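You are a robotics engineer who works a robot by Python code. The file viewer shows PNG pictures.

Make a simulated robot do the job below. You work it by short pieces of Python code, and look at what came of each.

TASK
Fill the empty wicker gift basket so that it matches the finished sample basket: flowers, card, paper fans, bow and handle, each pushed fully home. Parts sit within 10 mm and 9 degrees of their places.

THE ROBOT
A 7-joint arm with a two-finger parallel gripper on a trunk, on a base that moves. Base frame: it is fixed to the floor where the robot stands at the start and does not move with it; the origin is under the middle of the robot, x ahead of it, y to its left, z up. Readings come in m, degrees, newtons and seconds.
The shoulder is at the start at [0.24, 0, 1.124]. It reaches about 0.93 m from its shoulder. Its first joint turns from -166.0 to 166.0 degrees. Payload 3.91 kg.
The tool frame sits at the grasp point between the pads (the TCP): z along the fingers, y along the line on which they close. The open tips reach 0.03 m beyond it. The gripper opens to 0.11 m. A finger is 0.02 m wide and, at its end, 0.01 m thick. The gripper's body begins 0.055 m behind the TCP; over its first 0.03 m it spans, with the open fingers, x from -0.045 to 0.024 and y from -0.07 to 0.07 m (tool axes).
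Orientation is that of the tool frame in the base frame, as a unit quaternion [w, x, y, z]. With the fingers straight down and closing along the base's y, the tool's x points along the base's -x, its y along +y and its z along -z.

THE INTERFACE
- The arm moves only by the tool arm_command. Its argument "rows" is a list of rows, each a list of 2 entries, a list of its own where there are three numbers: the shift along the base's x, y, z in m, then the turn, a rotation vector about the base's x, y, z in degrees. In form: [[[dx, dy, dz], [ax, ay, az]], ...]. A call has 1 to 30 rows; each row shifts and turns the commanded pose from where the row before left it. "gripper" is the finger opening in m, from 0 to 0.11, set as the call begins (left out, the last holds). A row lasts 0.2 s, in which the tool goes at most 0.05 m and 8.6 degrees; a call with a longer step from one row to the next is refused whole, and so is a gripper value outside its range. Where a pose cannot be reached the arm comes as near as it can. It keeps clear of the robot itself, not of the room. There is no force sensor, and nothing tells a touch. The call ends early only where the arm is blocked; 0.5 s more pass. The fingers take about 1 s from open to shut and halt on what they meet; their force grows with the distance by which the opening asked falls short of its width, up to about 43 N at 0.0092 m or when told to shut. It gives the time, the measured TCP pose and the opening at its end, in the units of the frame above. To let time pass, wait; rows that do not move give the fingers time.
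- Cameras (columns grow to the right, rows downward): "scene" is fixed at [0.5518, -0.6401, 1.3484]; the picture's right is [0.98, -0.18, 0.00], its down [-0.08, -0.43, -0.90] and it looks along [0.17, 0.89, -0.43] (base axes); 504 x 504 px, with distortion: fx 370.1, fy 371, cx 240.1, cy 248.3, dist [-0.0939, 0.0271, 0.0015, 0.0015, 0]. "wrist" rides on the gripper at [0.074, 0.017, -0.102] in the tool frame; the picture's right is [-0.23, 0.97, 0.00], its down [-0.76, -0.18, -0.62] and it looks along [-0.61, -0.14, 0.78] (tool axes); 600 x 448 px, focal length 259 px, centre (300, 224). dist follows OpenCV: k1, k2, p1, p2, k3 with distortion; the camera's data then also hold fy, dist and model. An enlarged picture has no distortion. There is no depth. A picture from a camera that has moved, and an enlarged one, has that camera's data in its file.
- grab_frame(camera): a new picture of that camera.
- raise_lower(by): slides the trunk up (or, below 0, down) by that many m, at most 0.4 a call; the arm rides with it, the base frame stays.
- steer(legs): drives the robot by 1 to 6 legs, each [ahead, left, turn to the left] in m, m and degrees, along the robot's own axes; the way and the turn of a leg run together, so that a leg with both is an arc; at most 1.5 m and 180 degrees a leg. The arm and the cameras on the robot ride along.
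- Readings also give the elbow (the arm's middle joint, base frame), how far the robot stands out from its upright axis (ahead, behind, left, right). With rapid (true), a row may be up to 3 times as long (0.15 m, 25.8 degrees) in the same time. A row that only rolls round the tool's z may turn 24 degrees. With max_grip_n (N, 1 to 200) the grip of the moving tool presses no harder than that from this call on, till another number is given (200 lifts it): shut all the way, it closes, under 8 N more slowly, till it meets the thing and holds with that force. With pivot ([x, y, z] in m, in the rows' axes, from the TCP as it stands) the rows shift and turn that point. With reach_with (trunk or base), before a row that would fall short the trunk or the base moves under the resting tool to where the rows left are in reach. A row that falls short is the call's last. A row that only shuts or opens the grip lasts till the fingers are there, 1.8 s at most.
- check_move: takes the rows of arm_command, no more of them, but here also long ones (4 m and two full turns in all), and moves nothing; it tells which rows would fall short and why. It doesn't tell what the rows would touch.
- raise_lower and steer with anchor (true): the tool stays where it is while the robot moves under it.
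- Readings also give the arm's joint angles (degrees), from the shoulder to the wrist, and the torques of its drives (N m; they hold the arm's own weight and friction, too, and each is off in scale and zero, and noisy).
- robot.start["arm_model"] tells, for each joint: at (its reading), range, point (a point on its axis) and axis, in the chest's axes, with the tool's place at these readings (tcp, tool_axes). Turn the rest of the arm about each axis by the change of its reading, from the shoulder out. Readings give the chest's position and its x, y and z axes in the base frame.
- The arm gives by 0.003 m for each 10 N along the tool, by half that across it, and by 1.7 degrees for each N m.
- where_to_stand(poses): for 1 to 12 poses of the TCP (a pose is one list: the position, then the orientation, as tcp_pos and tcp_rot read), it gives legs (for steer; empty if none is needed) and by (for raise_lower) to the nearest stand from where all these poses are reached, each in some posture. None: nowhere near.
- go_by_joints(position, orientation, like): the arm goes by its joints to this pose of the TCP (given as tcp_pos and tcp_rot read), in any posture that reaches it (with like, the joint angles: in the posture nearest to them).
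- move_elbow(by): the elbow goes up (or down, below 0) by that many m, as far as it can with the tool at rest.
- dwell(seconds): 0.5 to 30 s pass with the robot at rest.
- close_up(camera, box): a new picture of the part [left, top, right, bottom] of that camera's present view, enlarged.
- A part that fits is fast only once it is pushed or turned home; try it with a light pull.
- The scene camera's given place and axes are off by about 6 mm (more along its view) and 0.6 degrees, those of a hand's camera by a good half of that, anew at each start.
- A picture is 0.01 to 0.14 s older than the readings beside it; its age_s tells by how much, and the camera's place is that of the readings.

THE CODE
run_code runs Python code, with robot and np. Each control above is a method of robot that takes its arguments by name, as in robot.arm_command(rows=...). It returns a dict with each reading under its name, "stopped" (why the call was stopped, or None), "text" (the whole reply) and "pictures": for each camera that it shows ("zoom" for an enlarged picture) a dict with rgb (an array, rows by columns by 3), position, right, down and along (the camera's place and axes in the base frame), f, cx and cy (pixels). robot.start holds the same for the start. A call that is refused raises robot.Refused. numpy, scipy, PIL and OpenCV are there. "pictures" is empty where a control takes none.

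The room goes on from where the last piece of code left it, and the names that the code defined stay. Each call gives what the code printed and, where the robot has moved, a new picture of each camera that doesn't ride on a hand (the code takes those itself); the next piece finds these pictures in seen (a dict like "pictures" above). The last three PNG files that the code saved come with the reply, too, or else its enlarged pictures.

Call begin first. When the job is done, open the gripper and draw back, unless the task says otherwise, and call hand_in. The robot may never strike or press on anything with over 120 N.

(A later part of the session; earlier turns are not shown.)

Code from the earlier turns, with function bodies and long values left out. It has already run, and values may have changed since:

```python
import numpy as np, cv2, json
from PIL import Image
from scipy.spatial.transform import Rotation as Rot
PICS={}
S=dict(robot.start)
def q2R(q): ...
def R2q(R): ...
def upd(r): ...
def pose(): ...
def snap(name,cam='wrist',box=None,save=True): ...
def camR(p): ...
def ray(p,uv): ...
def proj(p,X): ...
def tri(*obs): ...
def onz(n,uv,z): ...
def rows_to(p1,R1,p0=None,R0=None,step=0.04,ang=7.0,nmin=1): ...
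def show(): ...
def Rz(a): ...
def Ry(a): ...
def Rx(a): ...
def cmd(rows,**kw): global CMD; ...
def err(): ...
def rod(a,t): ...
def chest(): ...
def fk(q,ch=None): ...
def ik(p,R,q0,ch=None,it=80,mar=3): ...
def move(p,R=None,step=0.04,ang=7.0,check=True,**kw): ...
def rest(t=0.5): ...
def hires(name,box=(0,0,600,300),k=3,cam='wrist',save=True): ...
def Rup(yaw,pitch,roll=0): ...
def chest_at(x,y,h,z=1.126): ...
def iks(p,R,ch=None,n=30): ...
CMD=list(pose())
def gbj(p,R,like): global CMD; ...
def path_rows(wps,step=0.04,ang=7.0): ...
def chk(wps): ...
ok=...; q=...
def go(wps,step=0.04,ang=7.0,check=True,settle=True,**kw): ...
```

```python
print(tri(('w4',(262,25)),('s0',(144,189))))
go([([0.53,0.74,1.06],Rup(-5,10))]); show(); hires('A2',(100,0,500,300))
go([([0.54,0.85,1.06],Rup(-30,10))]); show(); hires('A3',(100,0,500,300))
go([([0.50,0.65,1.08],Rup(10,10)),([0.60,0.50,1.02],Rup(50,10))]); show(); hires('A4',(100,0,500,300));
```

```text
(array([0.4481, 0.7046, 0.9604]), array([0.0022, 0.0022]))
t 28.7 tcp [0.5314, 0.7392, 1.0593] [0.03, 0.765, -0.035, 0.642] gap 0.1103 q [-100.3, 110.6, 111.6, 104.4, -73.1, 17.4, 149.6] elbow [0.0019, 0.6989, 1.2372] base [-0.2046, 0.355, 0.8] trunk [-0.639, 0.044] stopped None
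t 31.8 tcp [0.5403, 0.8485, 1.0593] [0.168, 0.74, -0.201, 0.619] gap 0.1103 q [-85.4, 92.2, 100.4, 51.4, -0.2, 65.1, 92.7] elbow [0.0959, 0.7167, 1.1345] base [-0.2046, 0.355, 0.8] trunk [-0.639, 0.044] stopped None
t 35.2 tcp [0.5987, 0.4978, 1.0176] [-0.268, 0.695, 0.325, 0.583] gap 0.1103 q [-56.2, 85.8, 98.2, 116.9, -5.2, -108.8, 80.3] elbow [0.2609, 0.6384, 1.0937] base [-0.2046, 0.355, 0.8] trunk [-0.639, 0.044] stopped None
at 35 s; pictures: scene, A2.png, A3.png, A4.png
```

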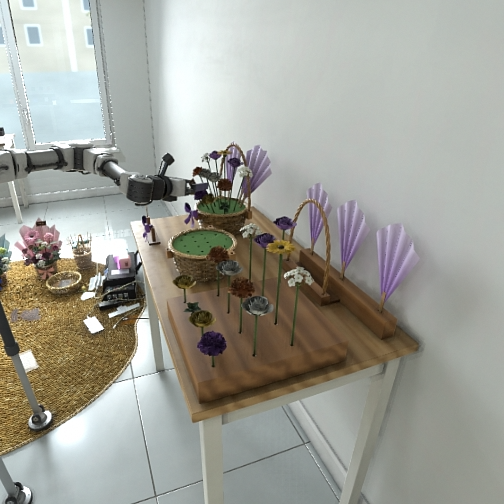

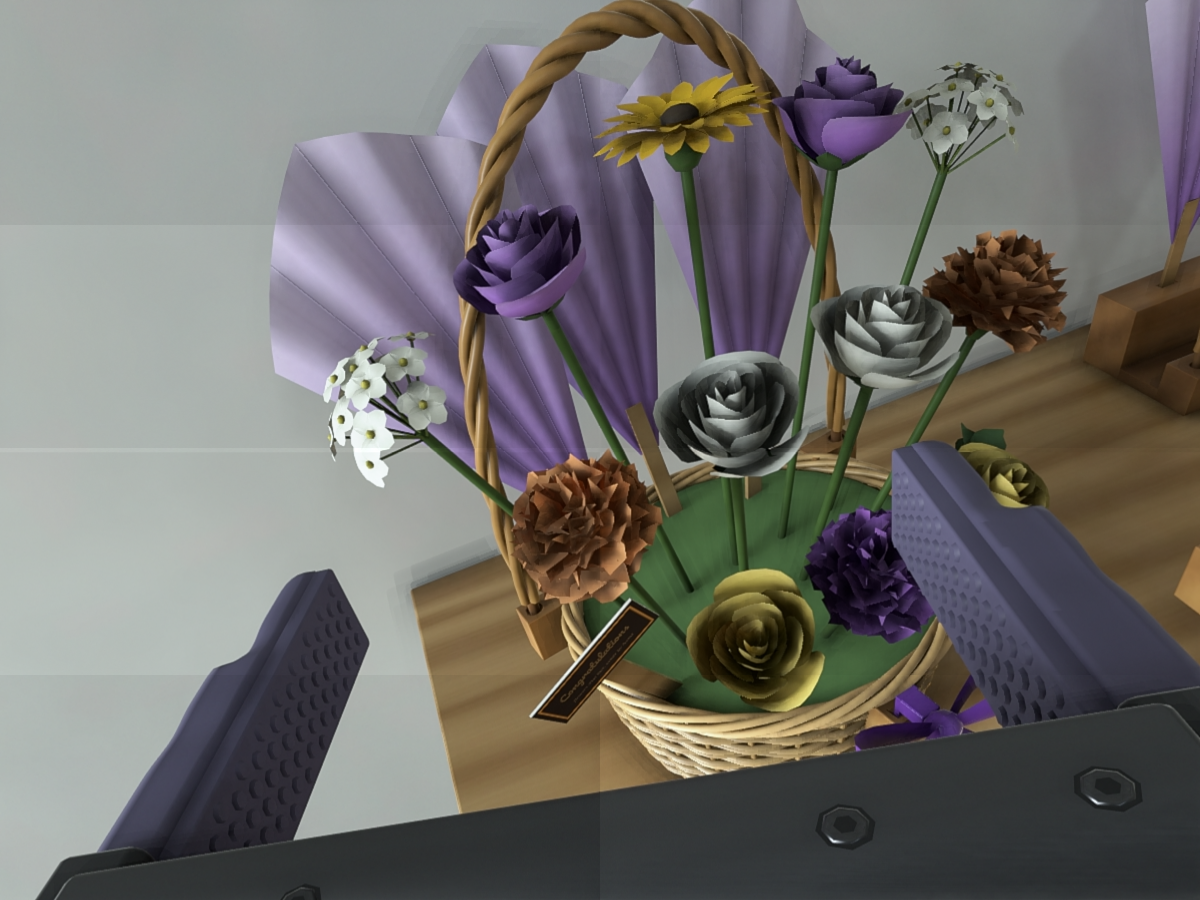

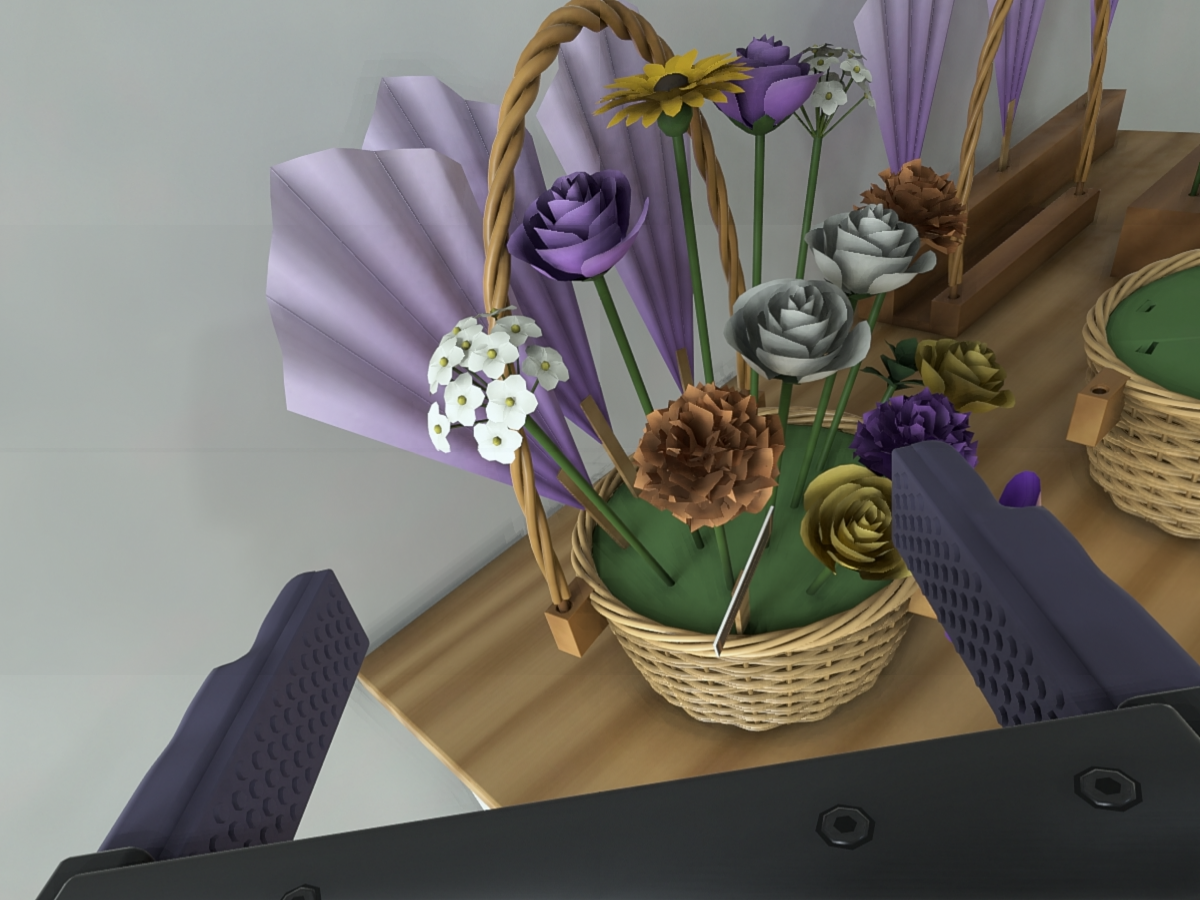

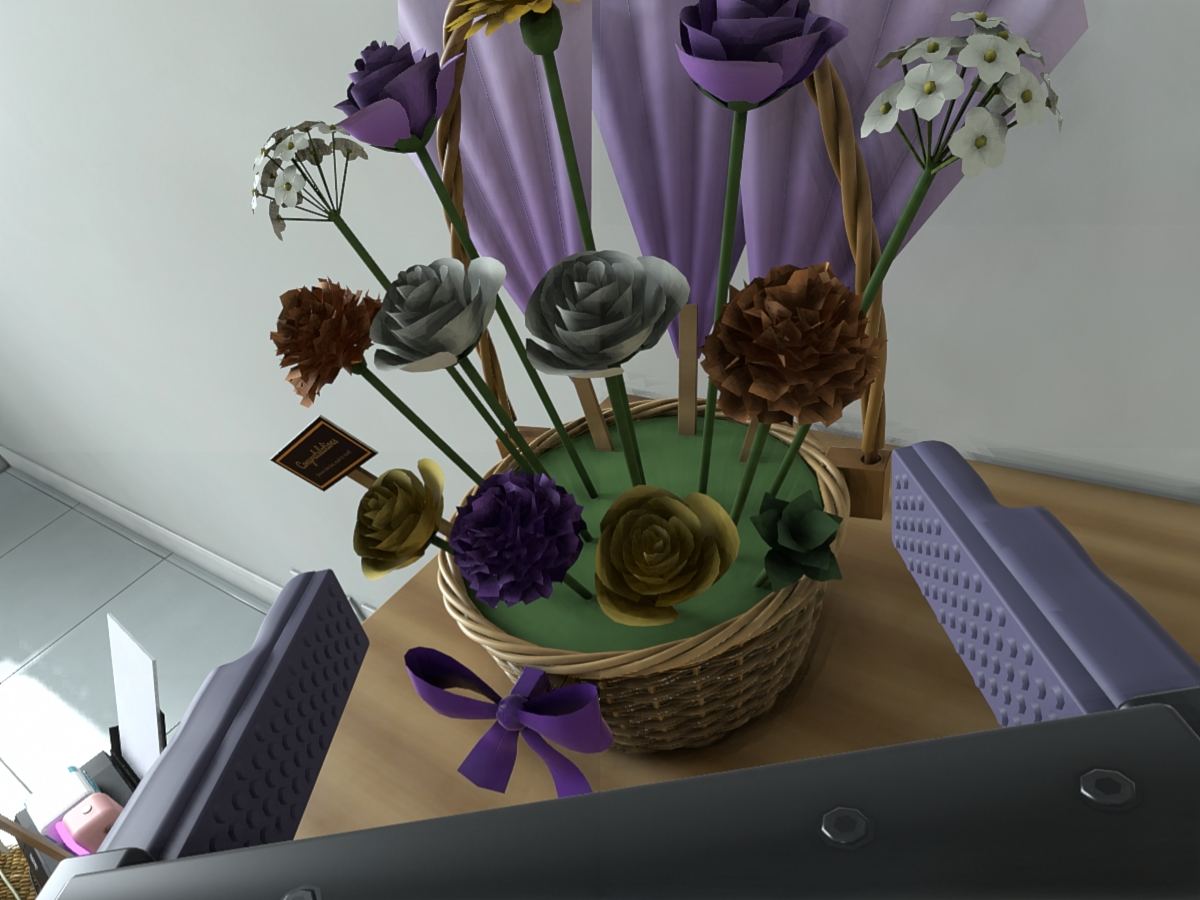

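```python
go([([0.50,0.40,0.97],Rup(10,18))]); show(); hires('B0',(100,0,500,300),save=False)
go([([0.58,0.40,0.98],Rup(10,45))]); show(); hires('B1',(100,0,500,300))
go([([0.62,0.46,0.99],Rup(-25,55))]); show(); hires('B2',(100,0,500,300),save=False)
go([([0.65,0.41,0.98],Rup(10,68))]); show(); hires('B3',(100,0,500,300))
go([([0.60,0.36,1.0],Rup(45,52))]); show(); hires('B4',(100,0,500,300));
```

```text
t 37.3 tcp [0.5011, 0.3991, 0.9684] [-0.048, 0.806, 0.071, 0.585] gap 0.1103 q [-72.8, 88.1, 109.0, 144.5, -0.1, -79.8, 83.0] elbow [0.1721, 0.6965, 1.1016] base [-0.2046, 0.355, 0.8] trunk [-0.639, 0.044] stopped None
t 39.1 tcp [0.5811, 0.3981, 0.9799] [-0.03, 0.92, 0.082, 0.381] gap 0.1103 q [-63.2, 96.7, 93.7, 123.8, -49.1, -70.4, 99.8] elbow [0.2241, 0.6632, 1.1646] base [-0.2046, 0.355, 0.8] trunk [-0.639, 0.044] stopped None
t 41.3 tcp [0.6209, 0.4581, 0.9907] [0.069, 0.931, -0.206, 0.294] gap 0.1103 q [-68.4, 97.2, 90.7, 103.0, -91.1, -53.0, 169.4] elbow [0.1944, 0.6787, 1.168] base [-0.2046, 0.355, 0.8] trunk [-0.639, 0.044] stopped None
t 43.5 tcp [0.652, 0.4104, 0.9814] [-0.015, 0.978, 0.085, 0.189] gap 0.1103 q [-49.9, 106.0, 98.1, 93.8, -87.5, -67.9, 124.4] elbow [0.2832, 0.6033, 1.2181] base [-0.2046, 0.355, 0.8] trunk [-0.639, 0.044] stopped None
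t 45.6 tcp [0.5999, 0.3592, 0.9992] [-0.123, 0.874, 0.36, 0.303] gap 0.1103 q [-42.1, 107.8, 98.0, 107.5, -68.6, -89.8, 69.3] elbow [0.309, 0.565, 1.229] base [-0.2046, 0.355, 0.8] trunk [-0.639, 0.044] stopped None
at 46 s; pictures: scene, B1.png, B3.png, B4.png
```

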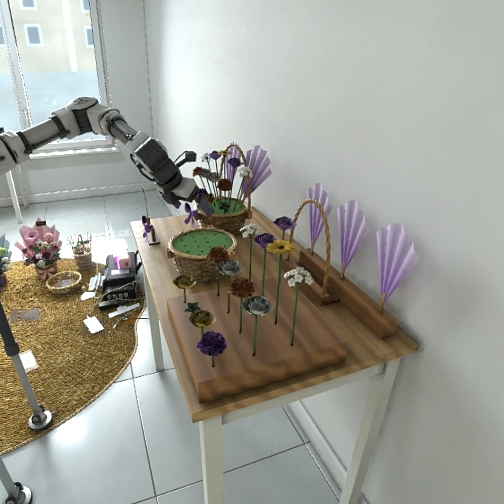

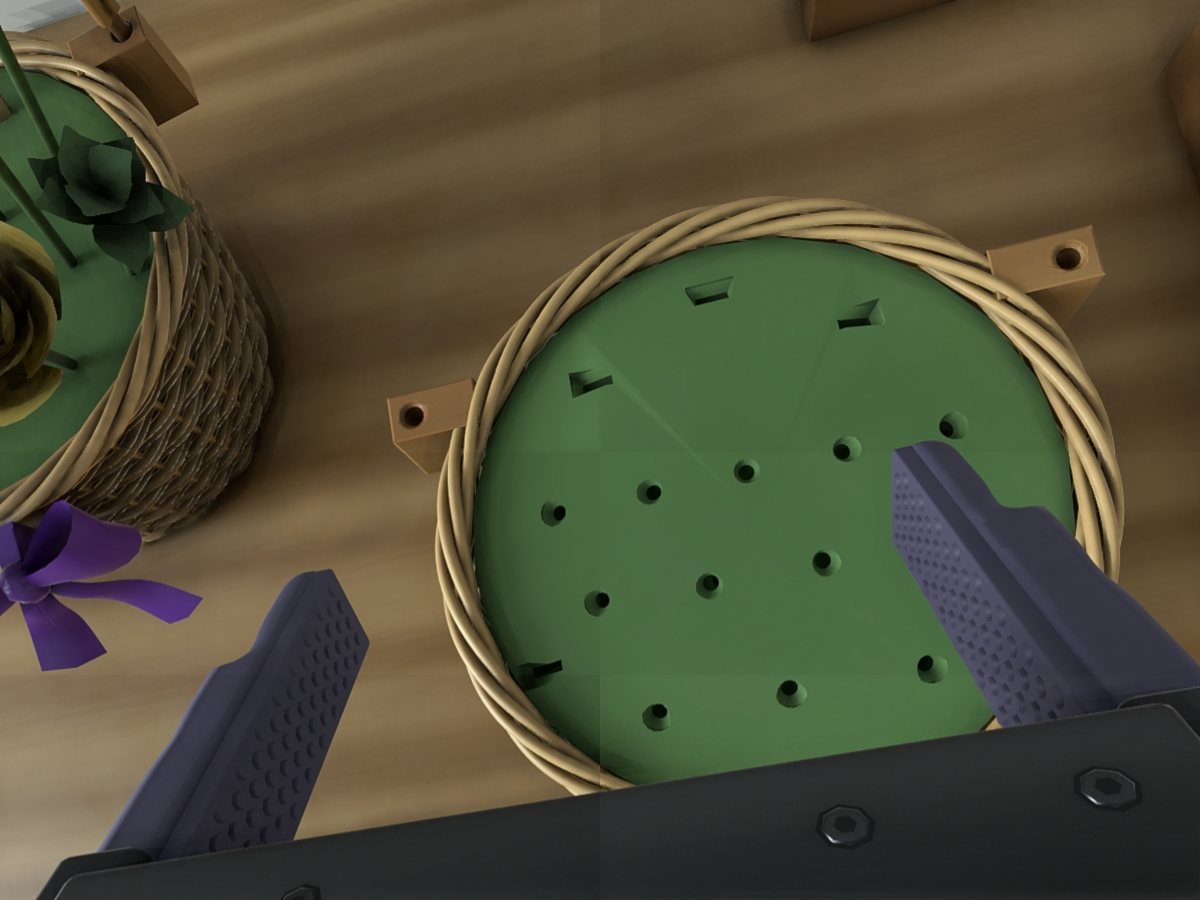

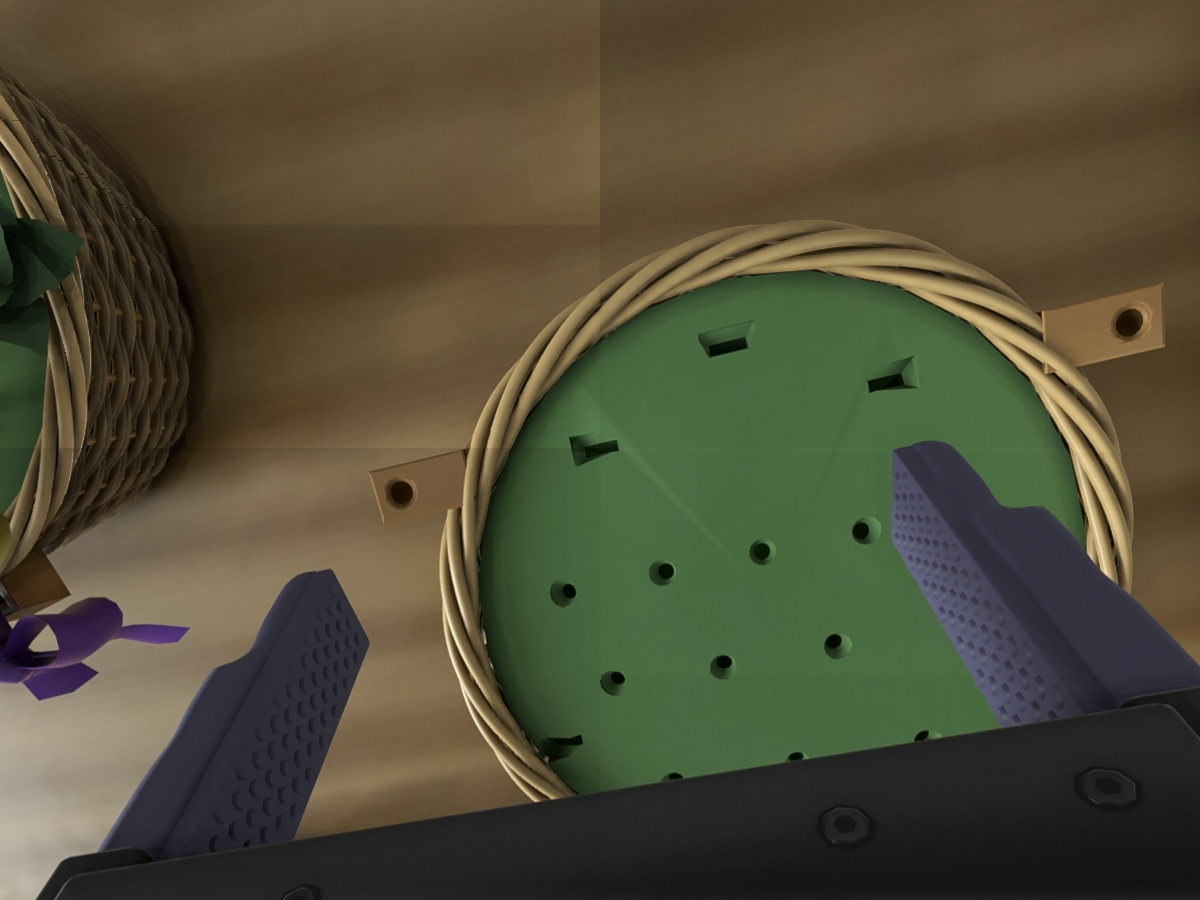

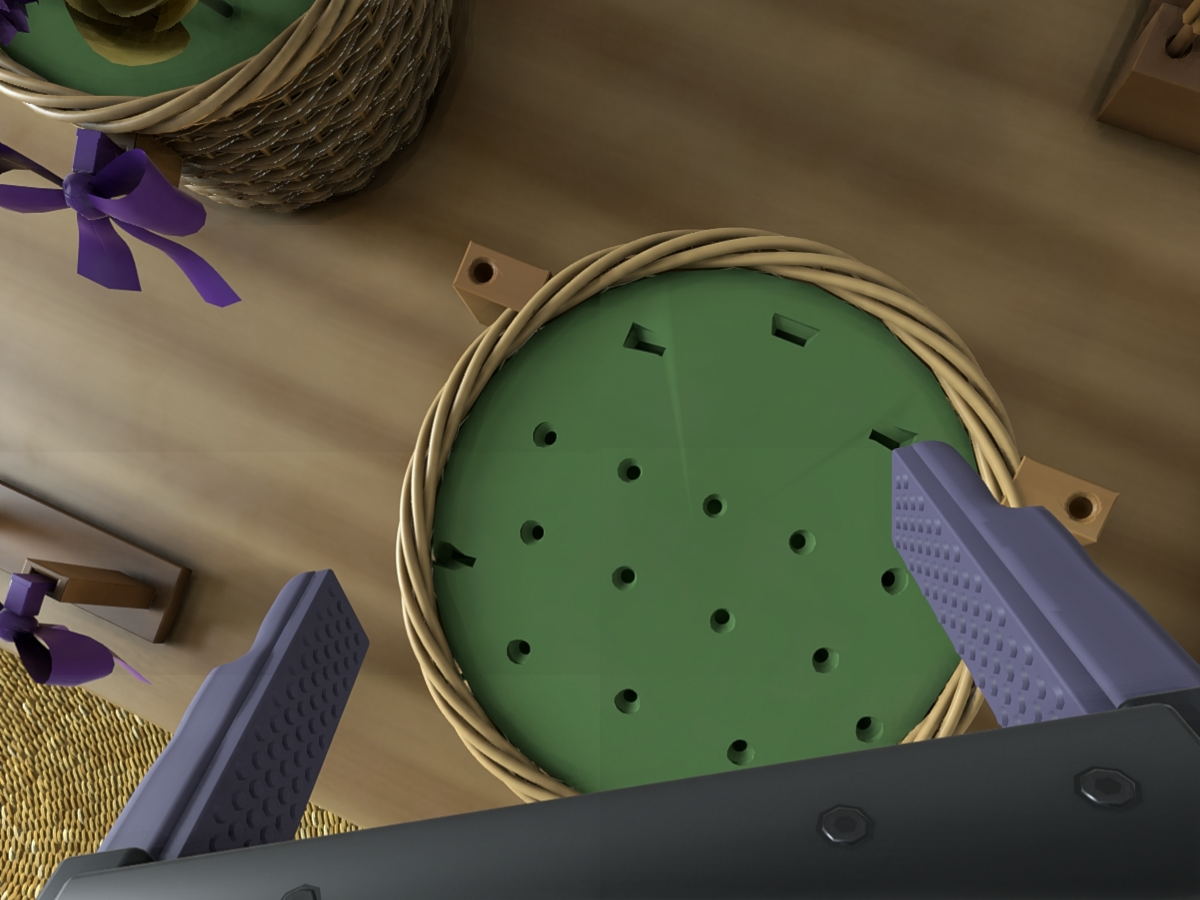

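```python
go([([0.56,0.30,1.04],Rup(10,30)),([0.60,0.25,1.04],Rup(-35,15))]); show(); hires('C0',(100,0,500,300))
go([([0.56,0.20,1.12],Rup(-10,25)),([0.64,0.02,1.12],Rup(10,35))]); show(); hires('C1',(100,0,500,300))
go([([0.52,0.0,1.10],Rup(10,20)),([0.50,-0.01,1.0],Rup(10,10))]); show(); hires('C2',(100,0,500,300));
```

```text
t 49.1 tcp [0.5983, 0.249, 1.0382] [0.183, 0.757, -0.238, 0.581] gap 0.1103 q [-60.8, 97.1, 99.1, 123.6, -11.5, -25.9, 94.4] elbow [0.2363, 0.6599, 1.1635] base [-0.2046, 0.355, 0.8] trunk [-0.639, 0.044] stopped None
t 51.8 tcp [0.6426, 0.0217, 1.1178] [-0.04, 0.884, 0.079, 0.458] gap 0.1103 q [-2.4, 105.8, 90.9, 83.7, -51.1, -90.9, 90.3] elbow [0.3859, 0.3422, 1.2249] base [-0.2046, 0.355, 0.8] trunk [-0.639, 0.044] stopped None
t 54.1 tcp [0.5006, -0.0101, 0.9988] [-0.055, 0.764, 0.065, 0.639] gap 0.1103 q [8.4, 100.6, 111.9, 106.3, -27.8, -112.7, 58.8] elbow [0.3845, 0.2809, 1.1769] base [-0.2046, 0.355, 0.8] trunk [-0.639, 0.044] stopped None
at 54 s; pictures: scene, C0.png, C1.png, C2.png
```

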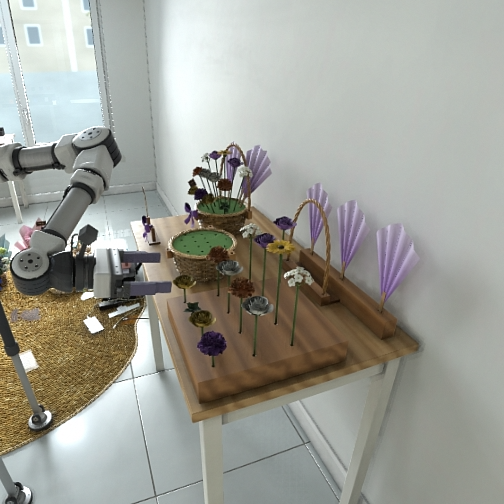

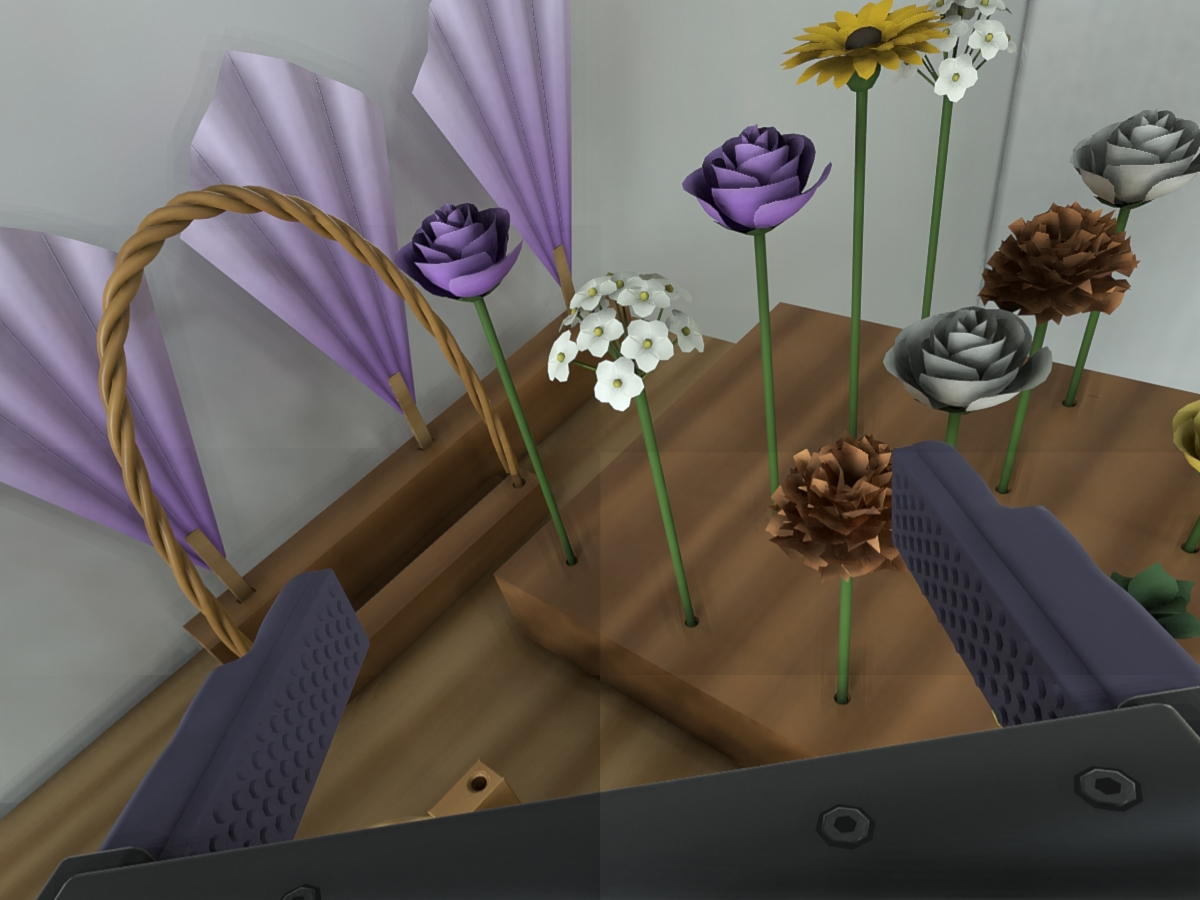

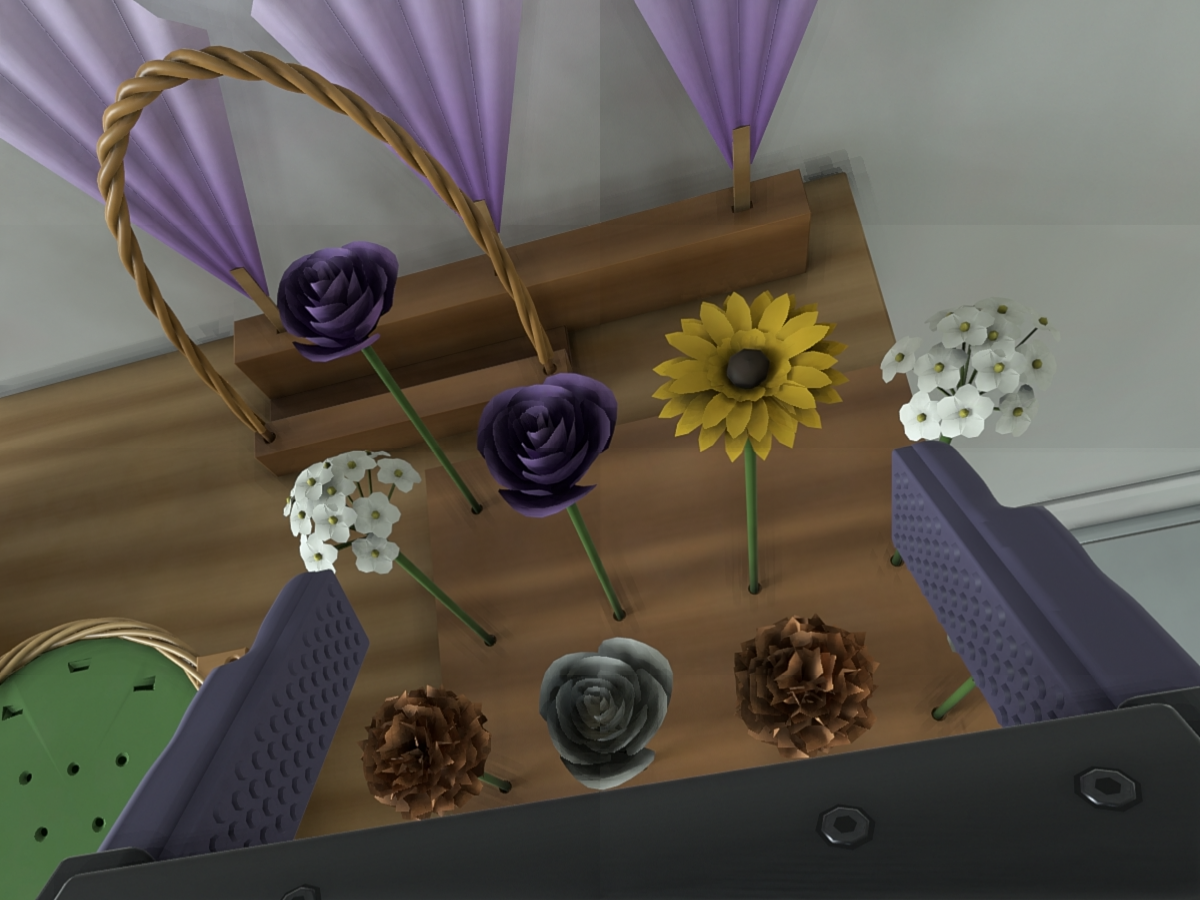

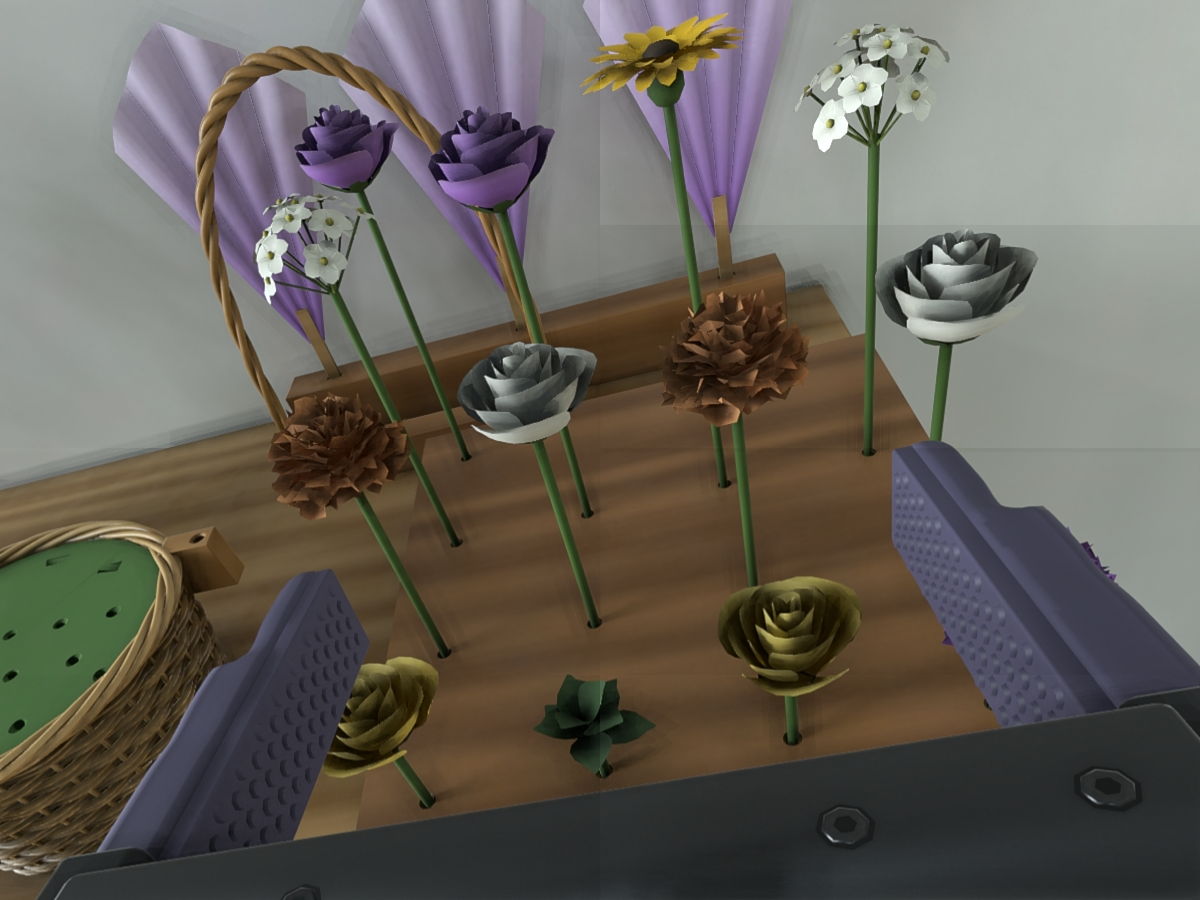

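```python
go([([0.47,0.0,0.94],Rup(-8,8))]); show(); hires('C3',(50,0,550,300))
go([([0.45,0.05,1.0],Rup(-8,10)),([0.42,0.15,1.15],Rup(-8,10))]); show()
hires('S0',(126,126,294,294),6,'scene')
hires('S1',(160,180,420,430),4,'scene');
```

```text
t 55.6 tcp [0.471, -0.0002, 0.9394] [0.047, 0.754, -0.054, 0.653] gap 0.1103 q [4.5, 100.5, 122.3, 118.1, -13.5, -103.6, 52.7] elbow [0.3898, 0.3056, 1.1682] base [-0.2046, 0.355, 0.8] trunk [-0.639, 0.044] stopped None
would fall short: row 3 (row 3: joint 4 at its end (1 is at the shoulder); short by 0.029 m and 0.0 degrees; the last pose is in reach with the trunk moved by -0.05 m; with reach_with the robot looks for a place from which the rows are in reach)
Traceback (most recent call last):
  File "code16", line 3, in <module>
    go([([0.45,0.05,1.0],Rup(-8,10)),([0.42,0.15,1.15],Rup(-8,10))]); show()
    ~~^^^^^^^^^^^^^^^^^^^^^^^^^^^^^^^^^^^^^^^^^^^^^^^^^^^^^^^^^^^^^^
  File "code12", line 5, in go
    if 'every row is in reach' not in t: print(t); raise RuntimeError('unreachable')
                                                   ^^^^^^^^^^^^^^^^^^^^^^^^^^^^^^^^^
RuntimeError: unreachable
at 56 s; pictures: scene, C3.png
```

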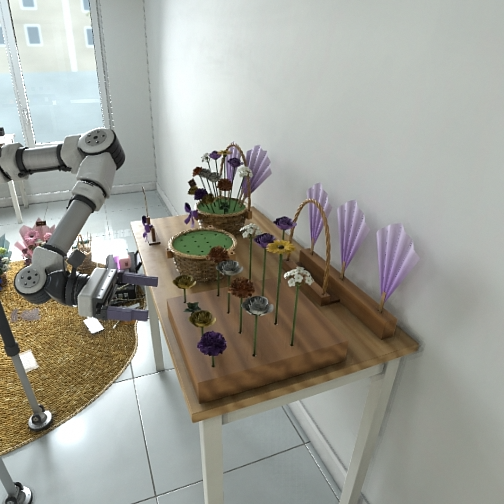

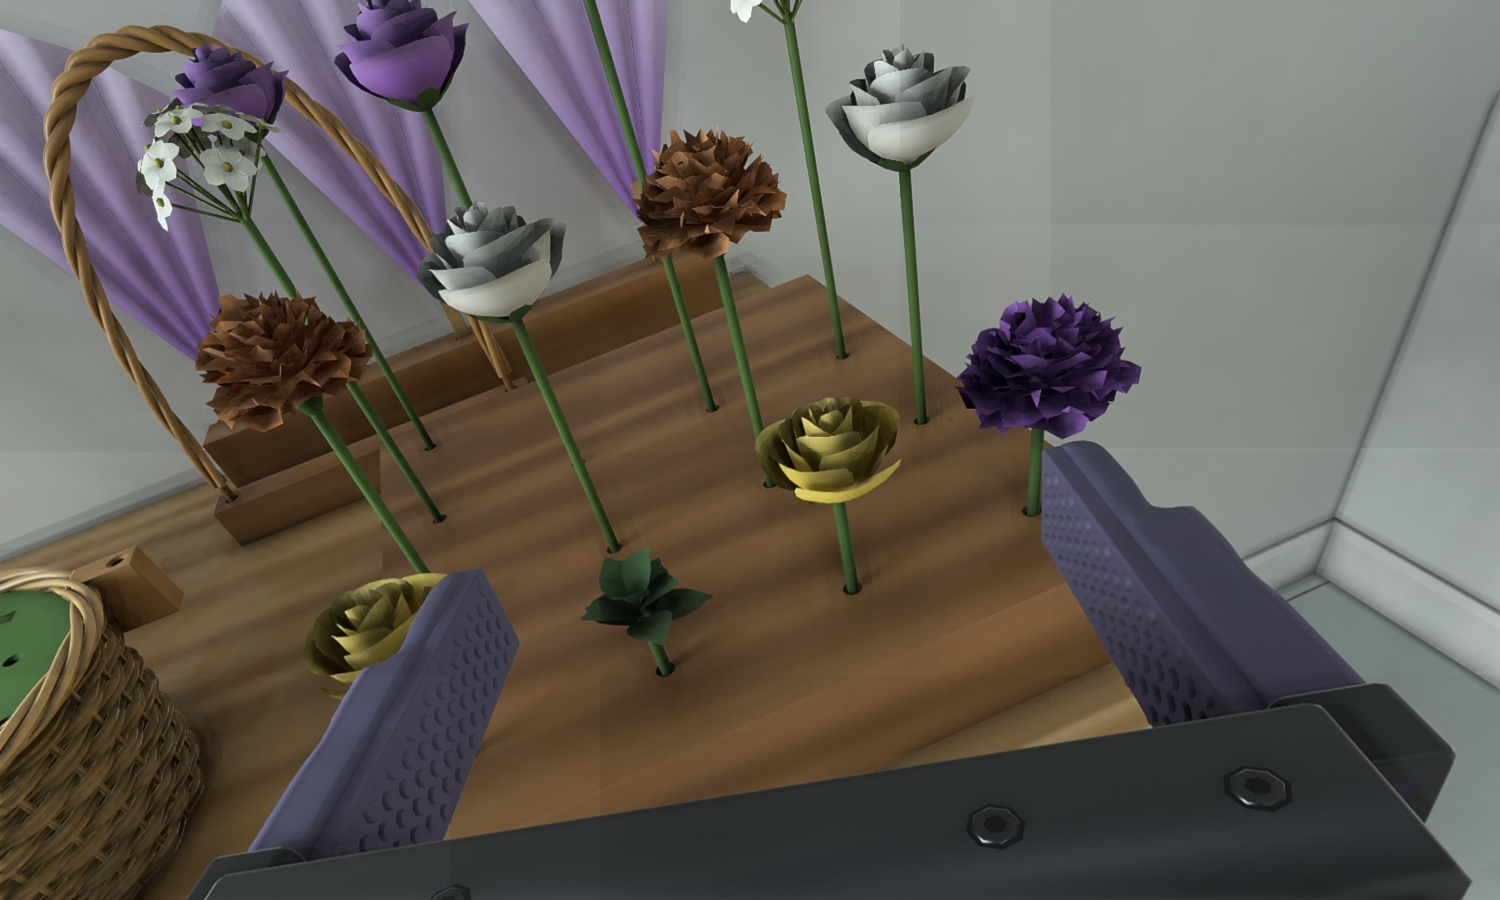

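```python
go([([0.48,0.0,1.10],Rup(-8,15))]); show()
hires('S0',(128,134,288,294),6,'scene')
hires('S1',(160,180,405,425),4,'scene');
```

```text
t 57.6 tcp [0.4818, -0.0019, 1.0977] [0.045, 0.791, -0.056, 0.608] gap 0.1103 q [-6.1, 112.0, 98.0, 121.5, -33.4, -96.7, 69.3] elbow [0.3741, 0.3617, 1.2505] base [-0.2046, 0.355, 0.8] trunk [-0.639, 0.044] stopped None
at 58 s; pictures: scene, S0.png, S1.png
```

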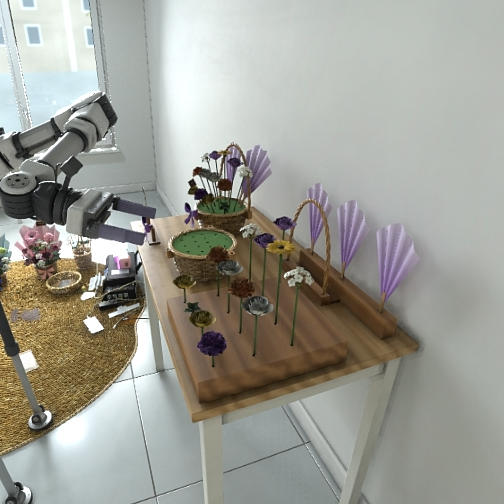

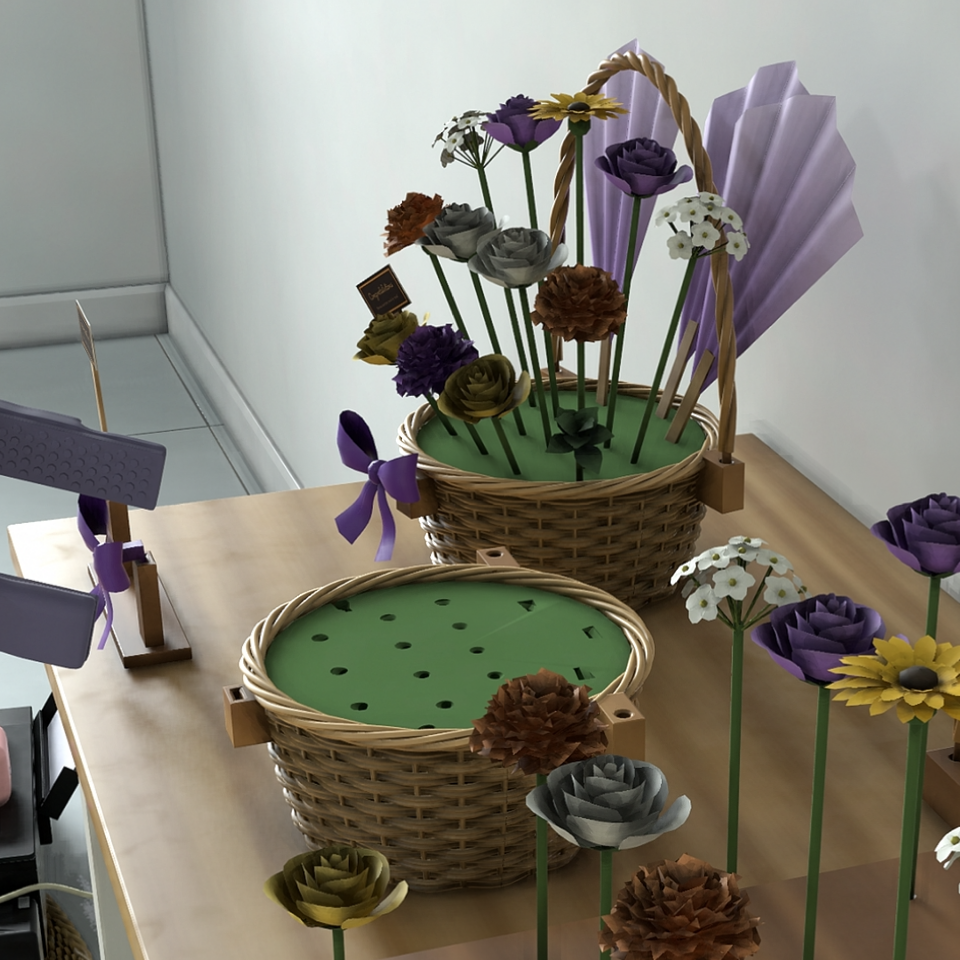

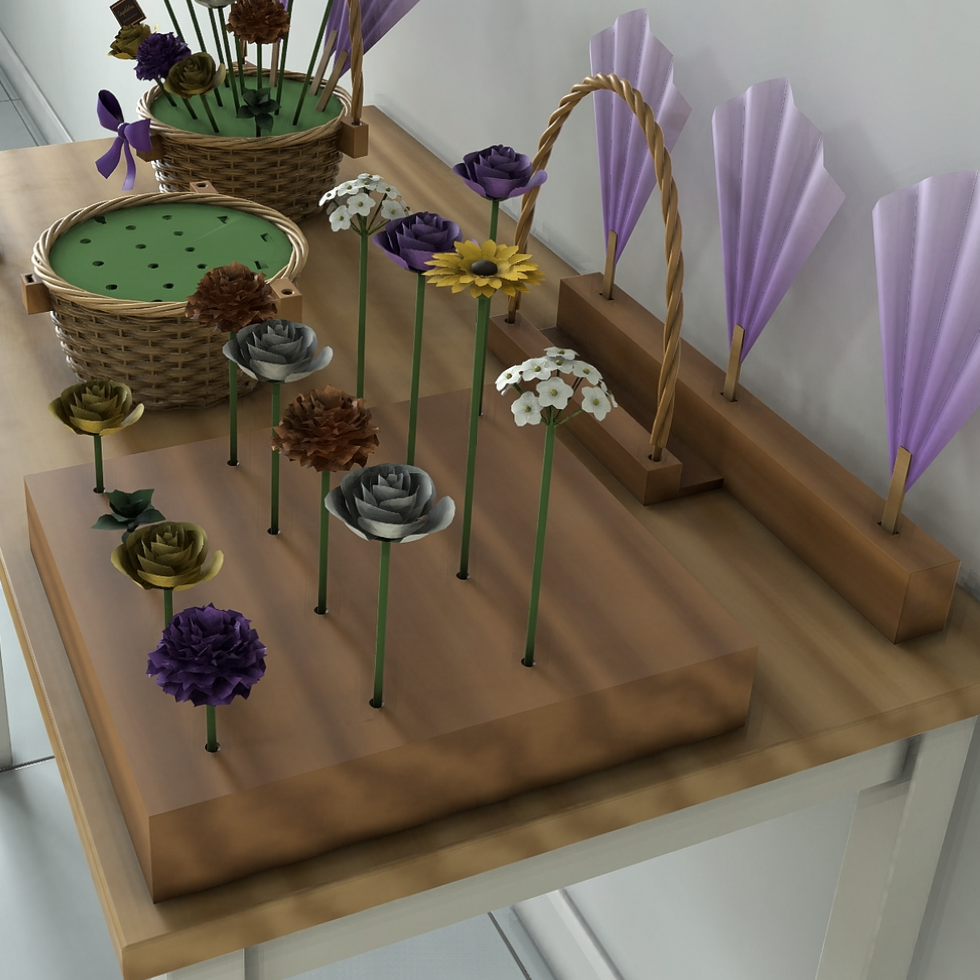

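```python
obsH={
'T0':[('B1',(553,513)),('B3',(563,593)),('B4',(544,434))],
'T1':[('B1',(649,492)),('B3',(662,573)),('B4',(629,470))],
'T2':[('B1',(746,471)),('B3',(762,552)),('B4',(714,506))],
'T3':[('B1',(847,449)),('B3',(866,530)),('B4',(802,542))],
'T4':[('B1',(953,426)),('B4',(894,580))],
'M0':[('B1',(597,602)),('B3',(613,682)),('B4',(531,532))],
'M1':[('B1',(709,586)),('B3',(723,667)),('B4',(624,577))],
'M2':[('B1',(826,563)),('B3',(838,646)),('B4',(722,620))],
'M3':[('w3b',(199,243)),('B4',(825,660))],
'F0':[('B1',(656,716)),('B4',(518,651))],
'F1':[('B1',(791,693)),('B4',(627,701))],
'F2':[('B1',(932,668)),('B4',(740,752))],
'IV':[('w3b',(155,227)),('B4',(869,730))],
'HL':[('B1',(412,415)),('B3',(401,492)),('B4',(482,270))],
'HR':[('B1',(1069,256)),('B3',(1131,321)),('B4',(1081,507))],
}
H0={}
for k,o in obsH.items():
    X,e=tri(*o); H0[k]=X; print(k,X,e*1000)
def rectify(p,c,half,res,z,R=np.eye(3)):
    n=int(2*half/res); a=(np.arange(n)-(n-1)/2)*res
    # image up = +x , image right = -y
    U,V=np.meshgrid(a,a); X=np.array([c[0],c[1],z])+np.stack([-V,-U,0*U],-1).reshape(-1,3)@R.T
    uv=proj(p,X).reshape(n,n,2).astype(np.float32)
    if isinstance(p,str): p=PICS[p]
    return cv2.remap(p['rgb'],uv[...,0],uv[...,1],cv2.INTER_CUBIC)
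zf=np.mean([H0[k][2] for k in H0 if k[0] in 'TM']);print(zf)
ims=[rectify(n,(0.635,0.39),0.125,0.0005,zf) for n in ['B0','B1','B2','B3','B4','A0','S0','w3b']]
Image.fromarray(np.vstack([np.hstack(ims[:4]),np.hstack(ims[4:])])).save('t.png')
```

```text
T0 [0.6386 0.4322 0.868 ] [0.8046 1.1479 0.4724]
T1 [0.6442 0.4016 0.8681] [0.823  0.9395 0.4573]
T2 [0.6497 0.3718 0.8676] [0.7837 0.7768 0.5705]
T3 [0.6554 0.3418 0.8674] [0.6112 0.5622 0.4945]
T4 [0.6608 0.3116 0.8678] [0.4504 0.4504]
M0 [0.6096 0.4177 0.8676] [0.8162 1.1032 0.6964]
M1 [0.6142 0.3831 0.8674] [0.75   0.9366 0.3697]
M2 [0.6205 0.3484 0.8676] [0.683  0.8994 0.4179]
M3 [0.6278 0.3148 0.8677] [0.4368 0.4368]
F0 [0.5739 0.3992 0.8696] [0.5959 0.5959]
F1 [0.581  0.3595 0.8692] [0.5174 0.5174]
F2 [0.5883 0.3199 0.8691] [0.4401 0.4401]
IV [0.6171 0.291  0.8691] [0.2505 0.2505]
HL [0.6709 0.4778 0.8742] [1.0579 1.3735 0.3754]
HR [0.7075 0.28   0.8736] [0.6063 0.4542 0.6806]
0.8677025603654032
at 58 s; pictures: t.png
```

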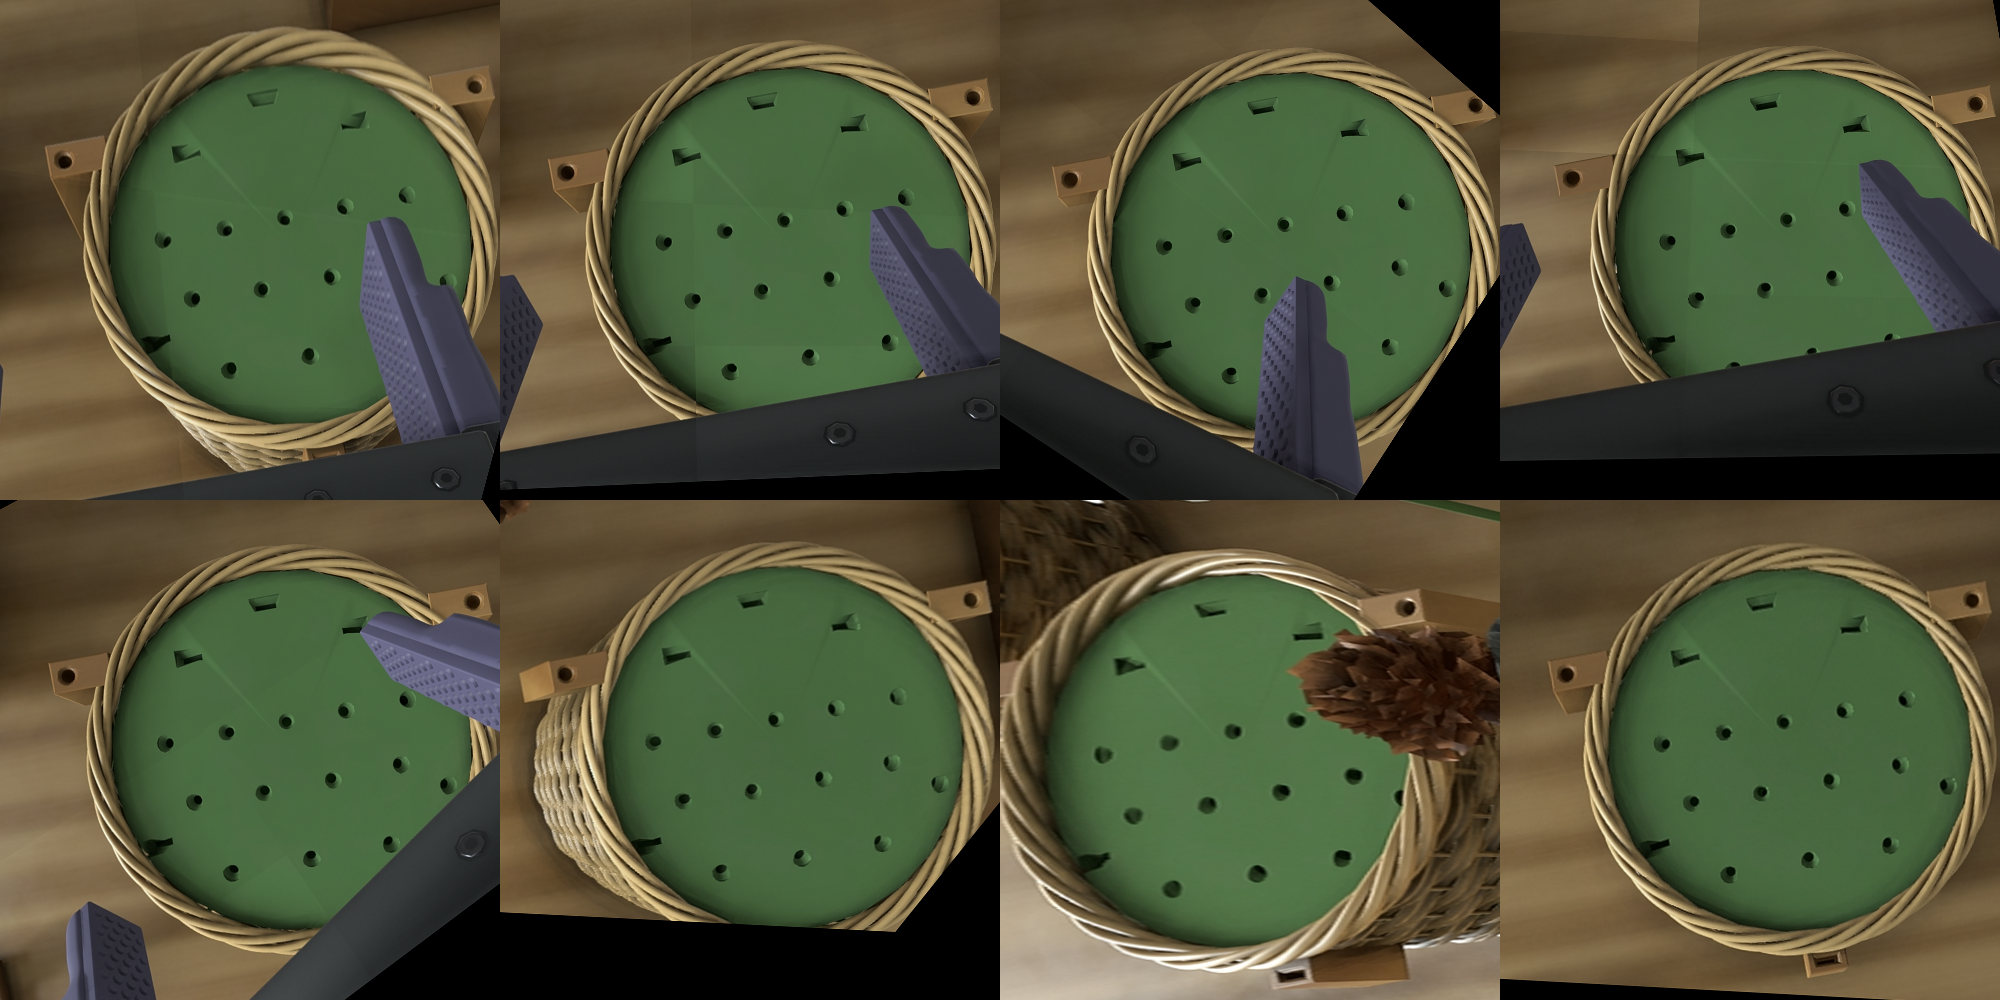

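```python
HK=['T0','T1','T2','T3','T4','M0','M1','M2','M3','F0','F1','F2','IV']
def hole_fit(n,c,z,half=0.009,res=0.0001):
    c=np.array(c[:2],float)
    for it in range(2):
        im=rectify(n,c,half,res,z).astype(np.float32); N=im.shape[0]
        g=cv2.GaussianBlur(im,(0,0),1.2)
        yy,xx=np.mgrid[:N,:N]-(N-1)/2; rr=np.hypot(xx,yy)
        ring=(rr>0.0072/res)&(rr<half/res)
        bg=np.median(g[ring],0)
        if not(bg[1]>bg[0]*1.25 and bg[1]>bg[2]*1.3): return None,im
        d=np.abs(g[...,1]-bg[1])/bg[1]
        m=((d>0.06)&(rr<0.0075/res)).astype(np.uint8)
        m=cv2.morphologyEx(m,cv2.MORPH_OPEN,np.ones((3,3),np.uint8))
        pts=np.argwhere(m)[:,::-1]
        if len(pts)<200: return None,im
        hull=cv2.convexHull(pts.astype(np.int32)); mm=np.zeros((N,N),np.uint8); cv2.fillConvexPoly(mm,hull,1)
        M=cv2.moments(mm); u,v=M['m10']/M['m00']-(N-1)/2,M['m01']/M['m00']-(N-1)/2
        c=c+np.array([-v,-u])*res; dia=2*np.sqrt(M['m00']/np.pi)*res
    vis=np.clip(im*1.5,0,255).astype(np.uint8).copy(); cv2.polylines(vis,[hull],True,(255,0,0),1)
    return (c,dia),vis
offs={'S0':(-0.0055,0.029),'A0':(0.001,0.0055),'B2':(-0.002,0)}
views=['B0','B1','B2','B3','B4','A0','S0','w3b']
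HO={}; rowsim=[]
for n in views:
    row=[]
    for k in HK:
        c=H0[k][:2]+np.array(offs.get(n,(0,0)))
        if n=='S0': c=c+np.array([0,0.01*(H0[k][1]-0.37)])-np.array([0,0.002])
        r,vis=hole_fit(n,c,zf)
        vis=np.clip(vis,0,255).astype(np.uint8).copy()
        if r is not None:
            cv2.putText(vis,'%.1f'%(r[1]*1000),(2,16),0,0.6,(255,255,255),1)
            if 0.0075<r[1]<0.0102: HO[(n,k)]=proj(n,[*r[0],zf])[0]
        row.append(cv2.resize(vis,(140,140)))
    rowsim.append(np.hstack(row))
Image.fromarray(np.vstack(rowsim)).save('t.png')
```

```text
at 58 s; pictures: t.png
```

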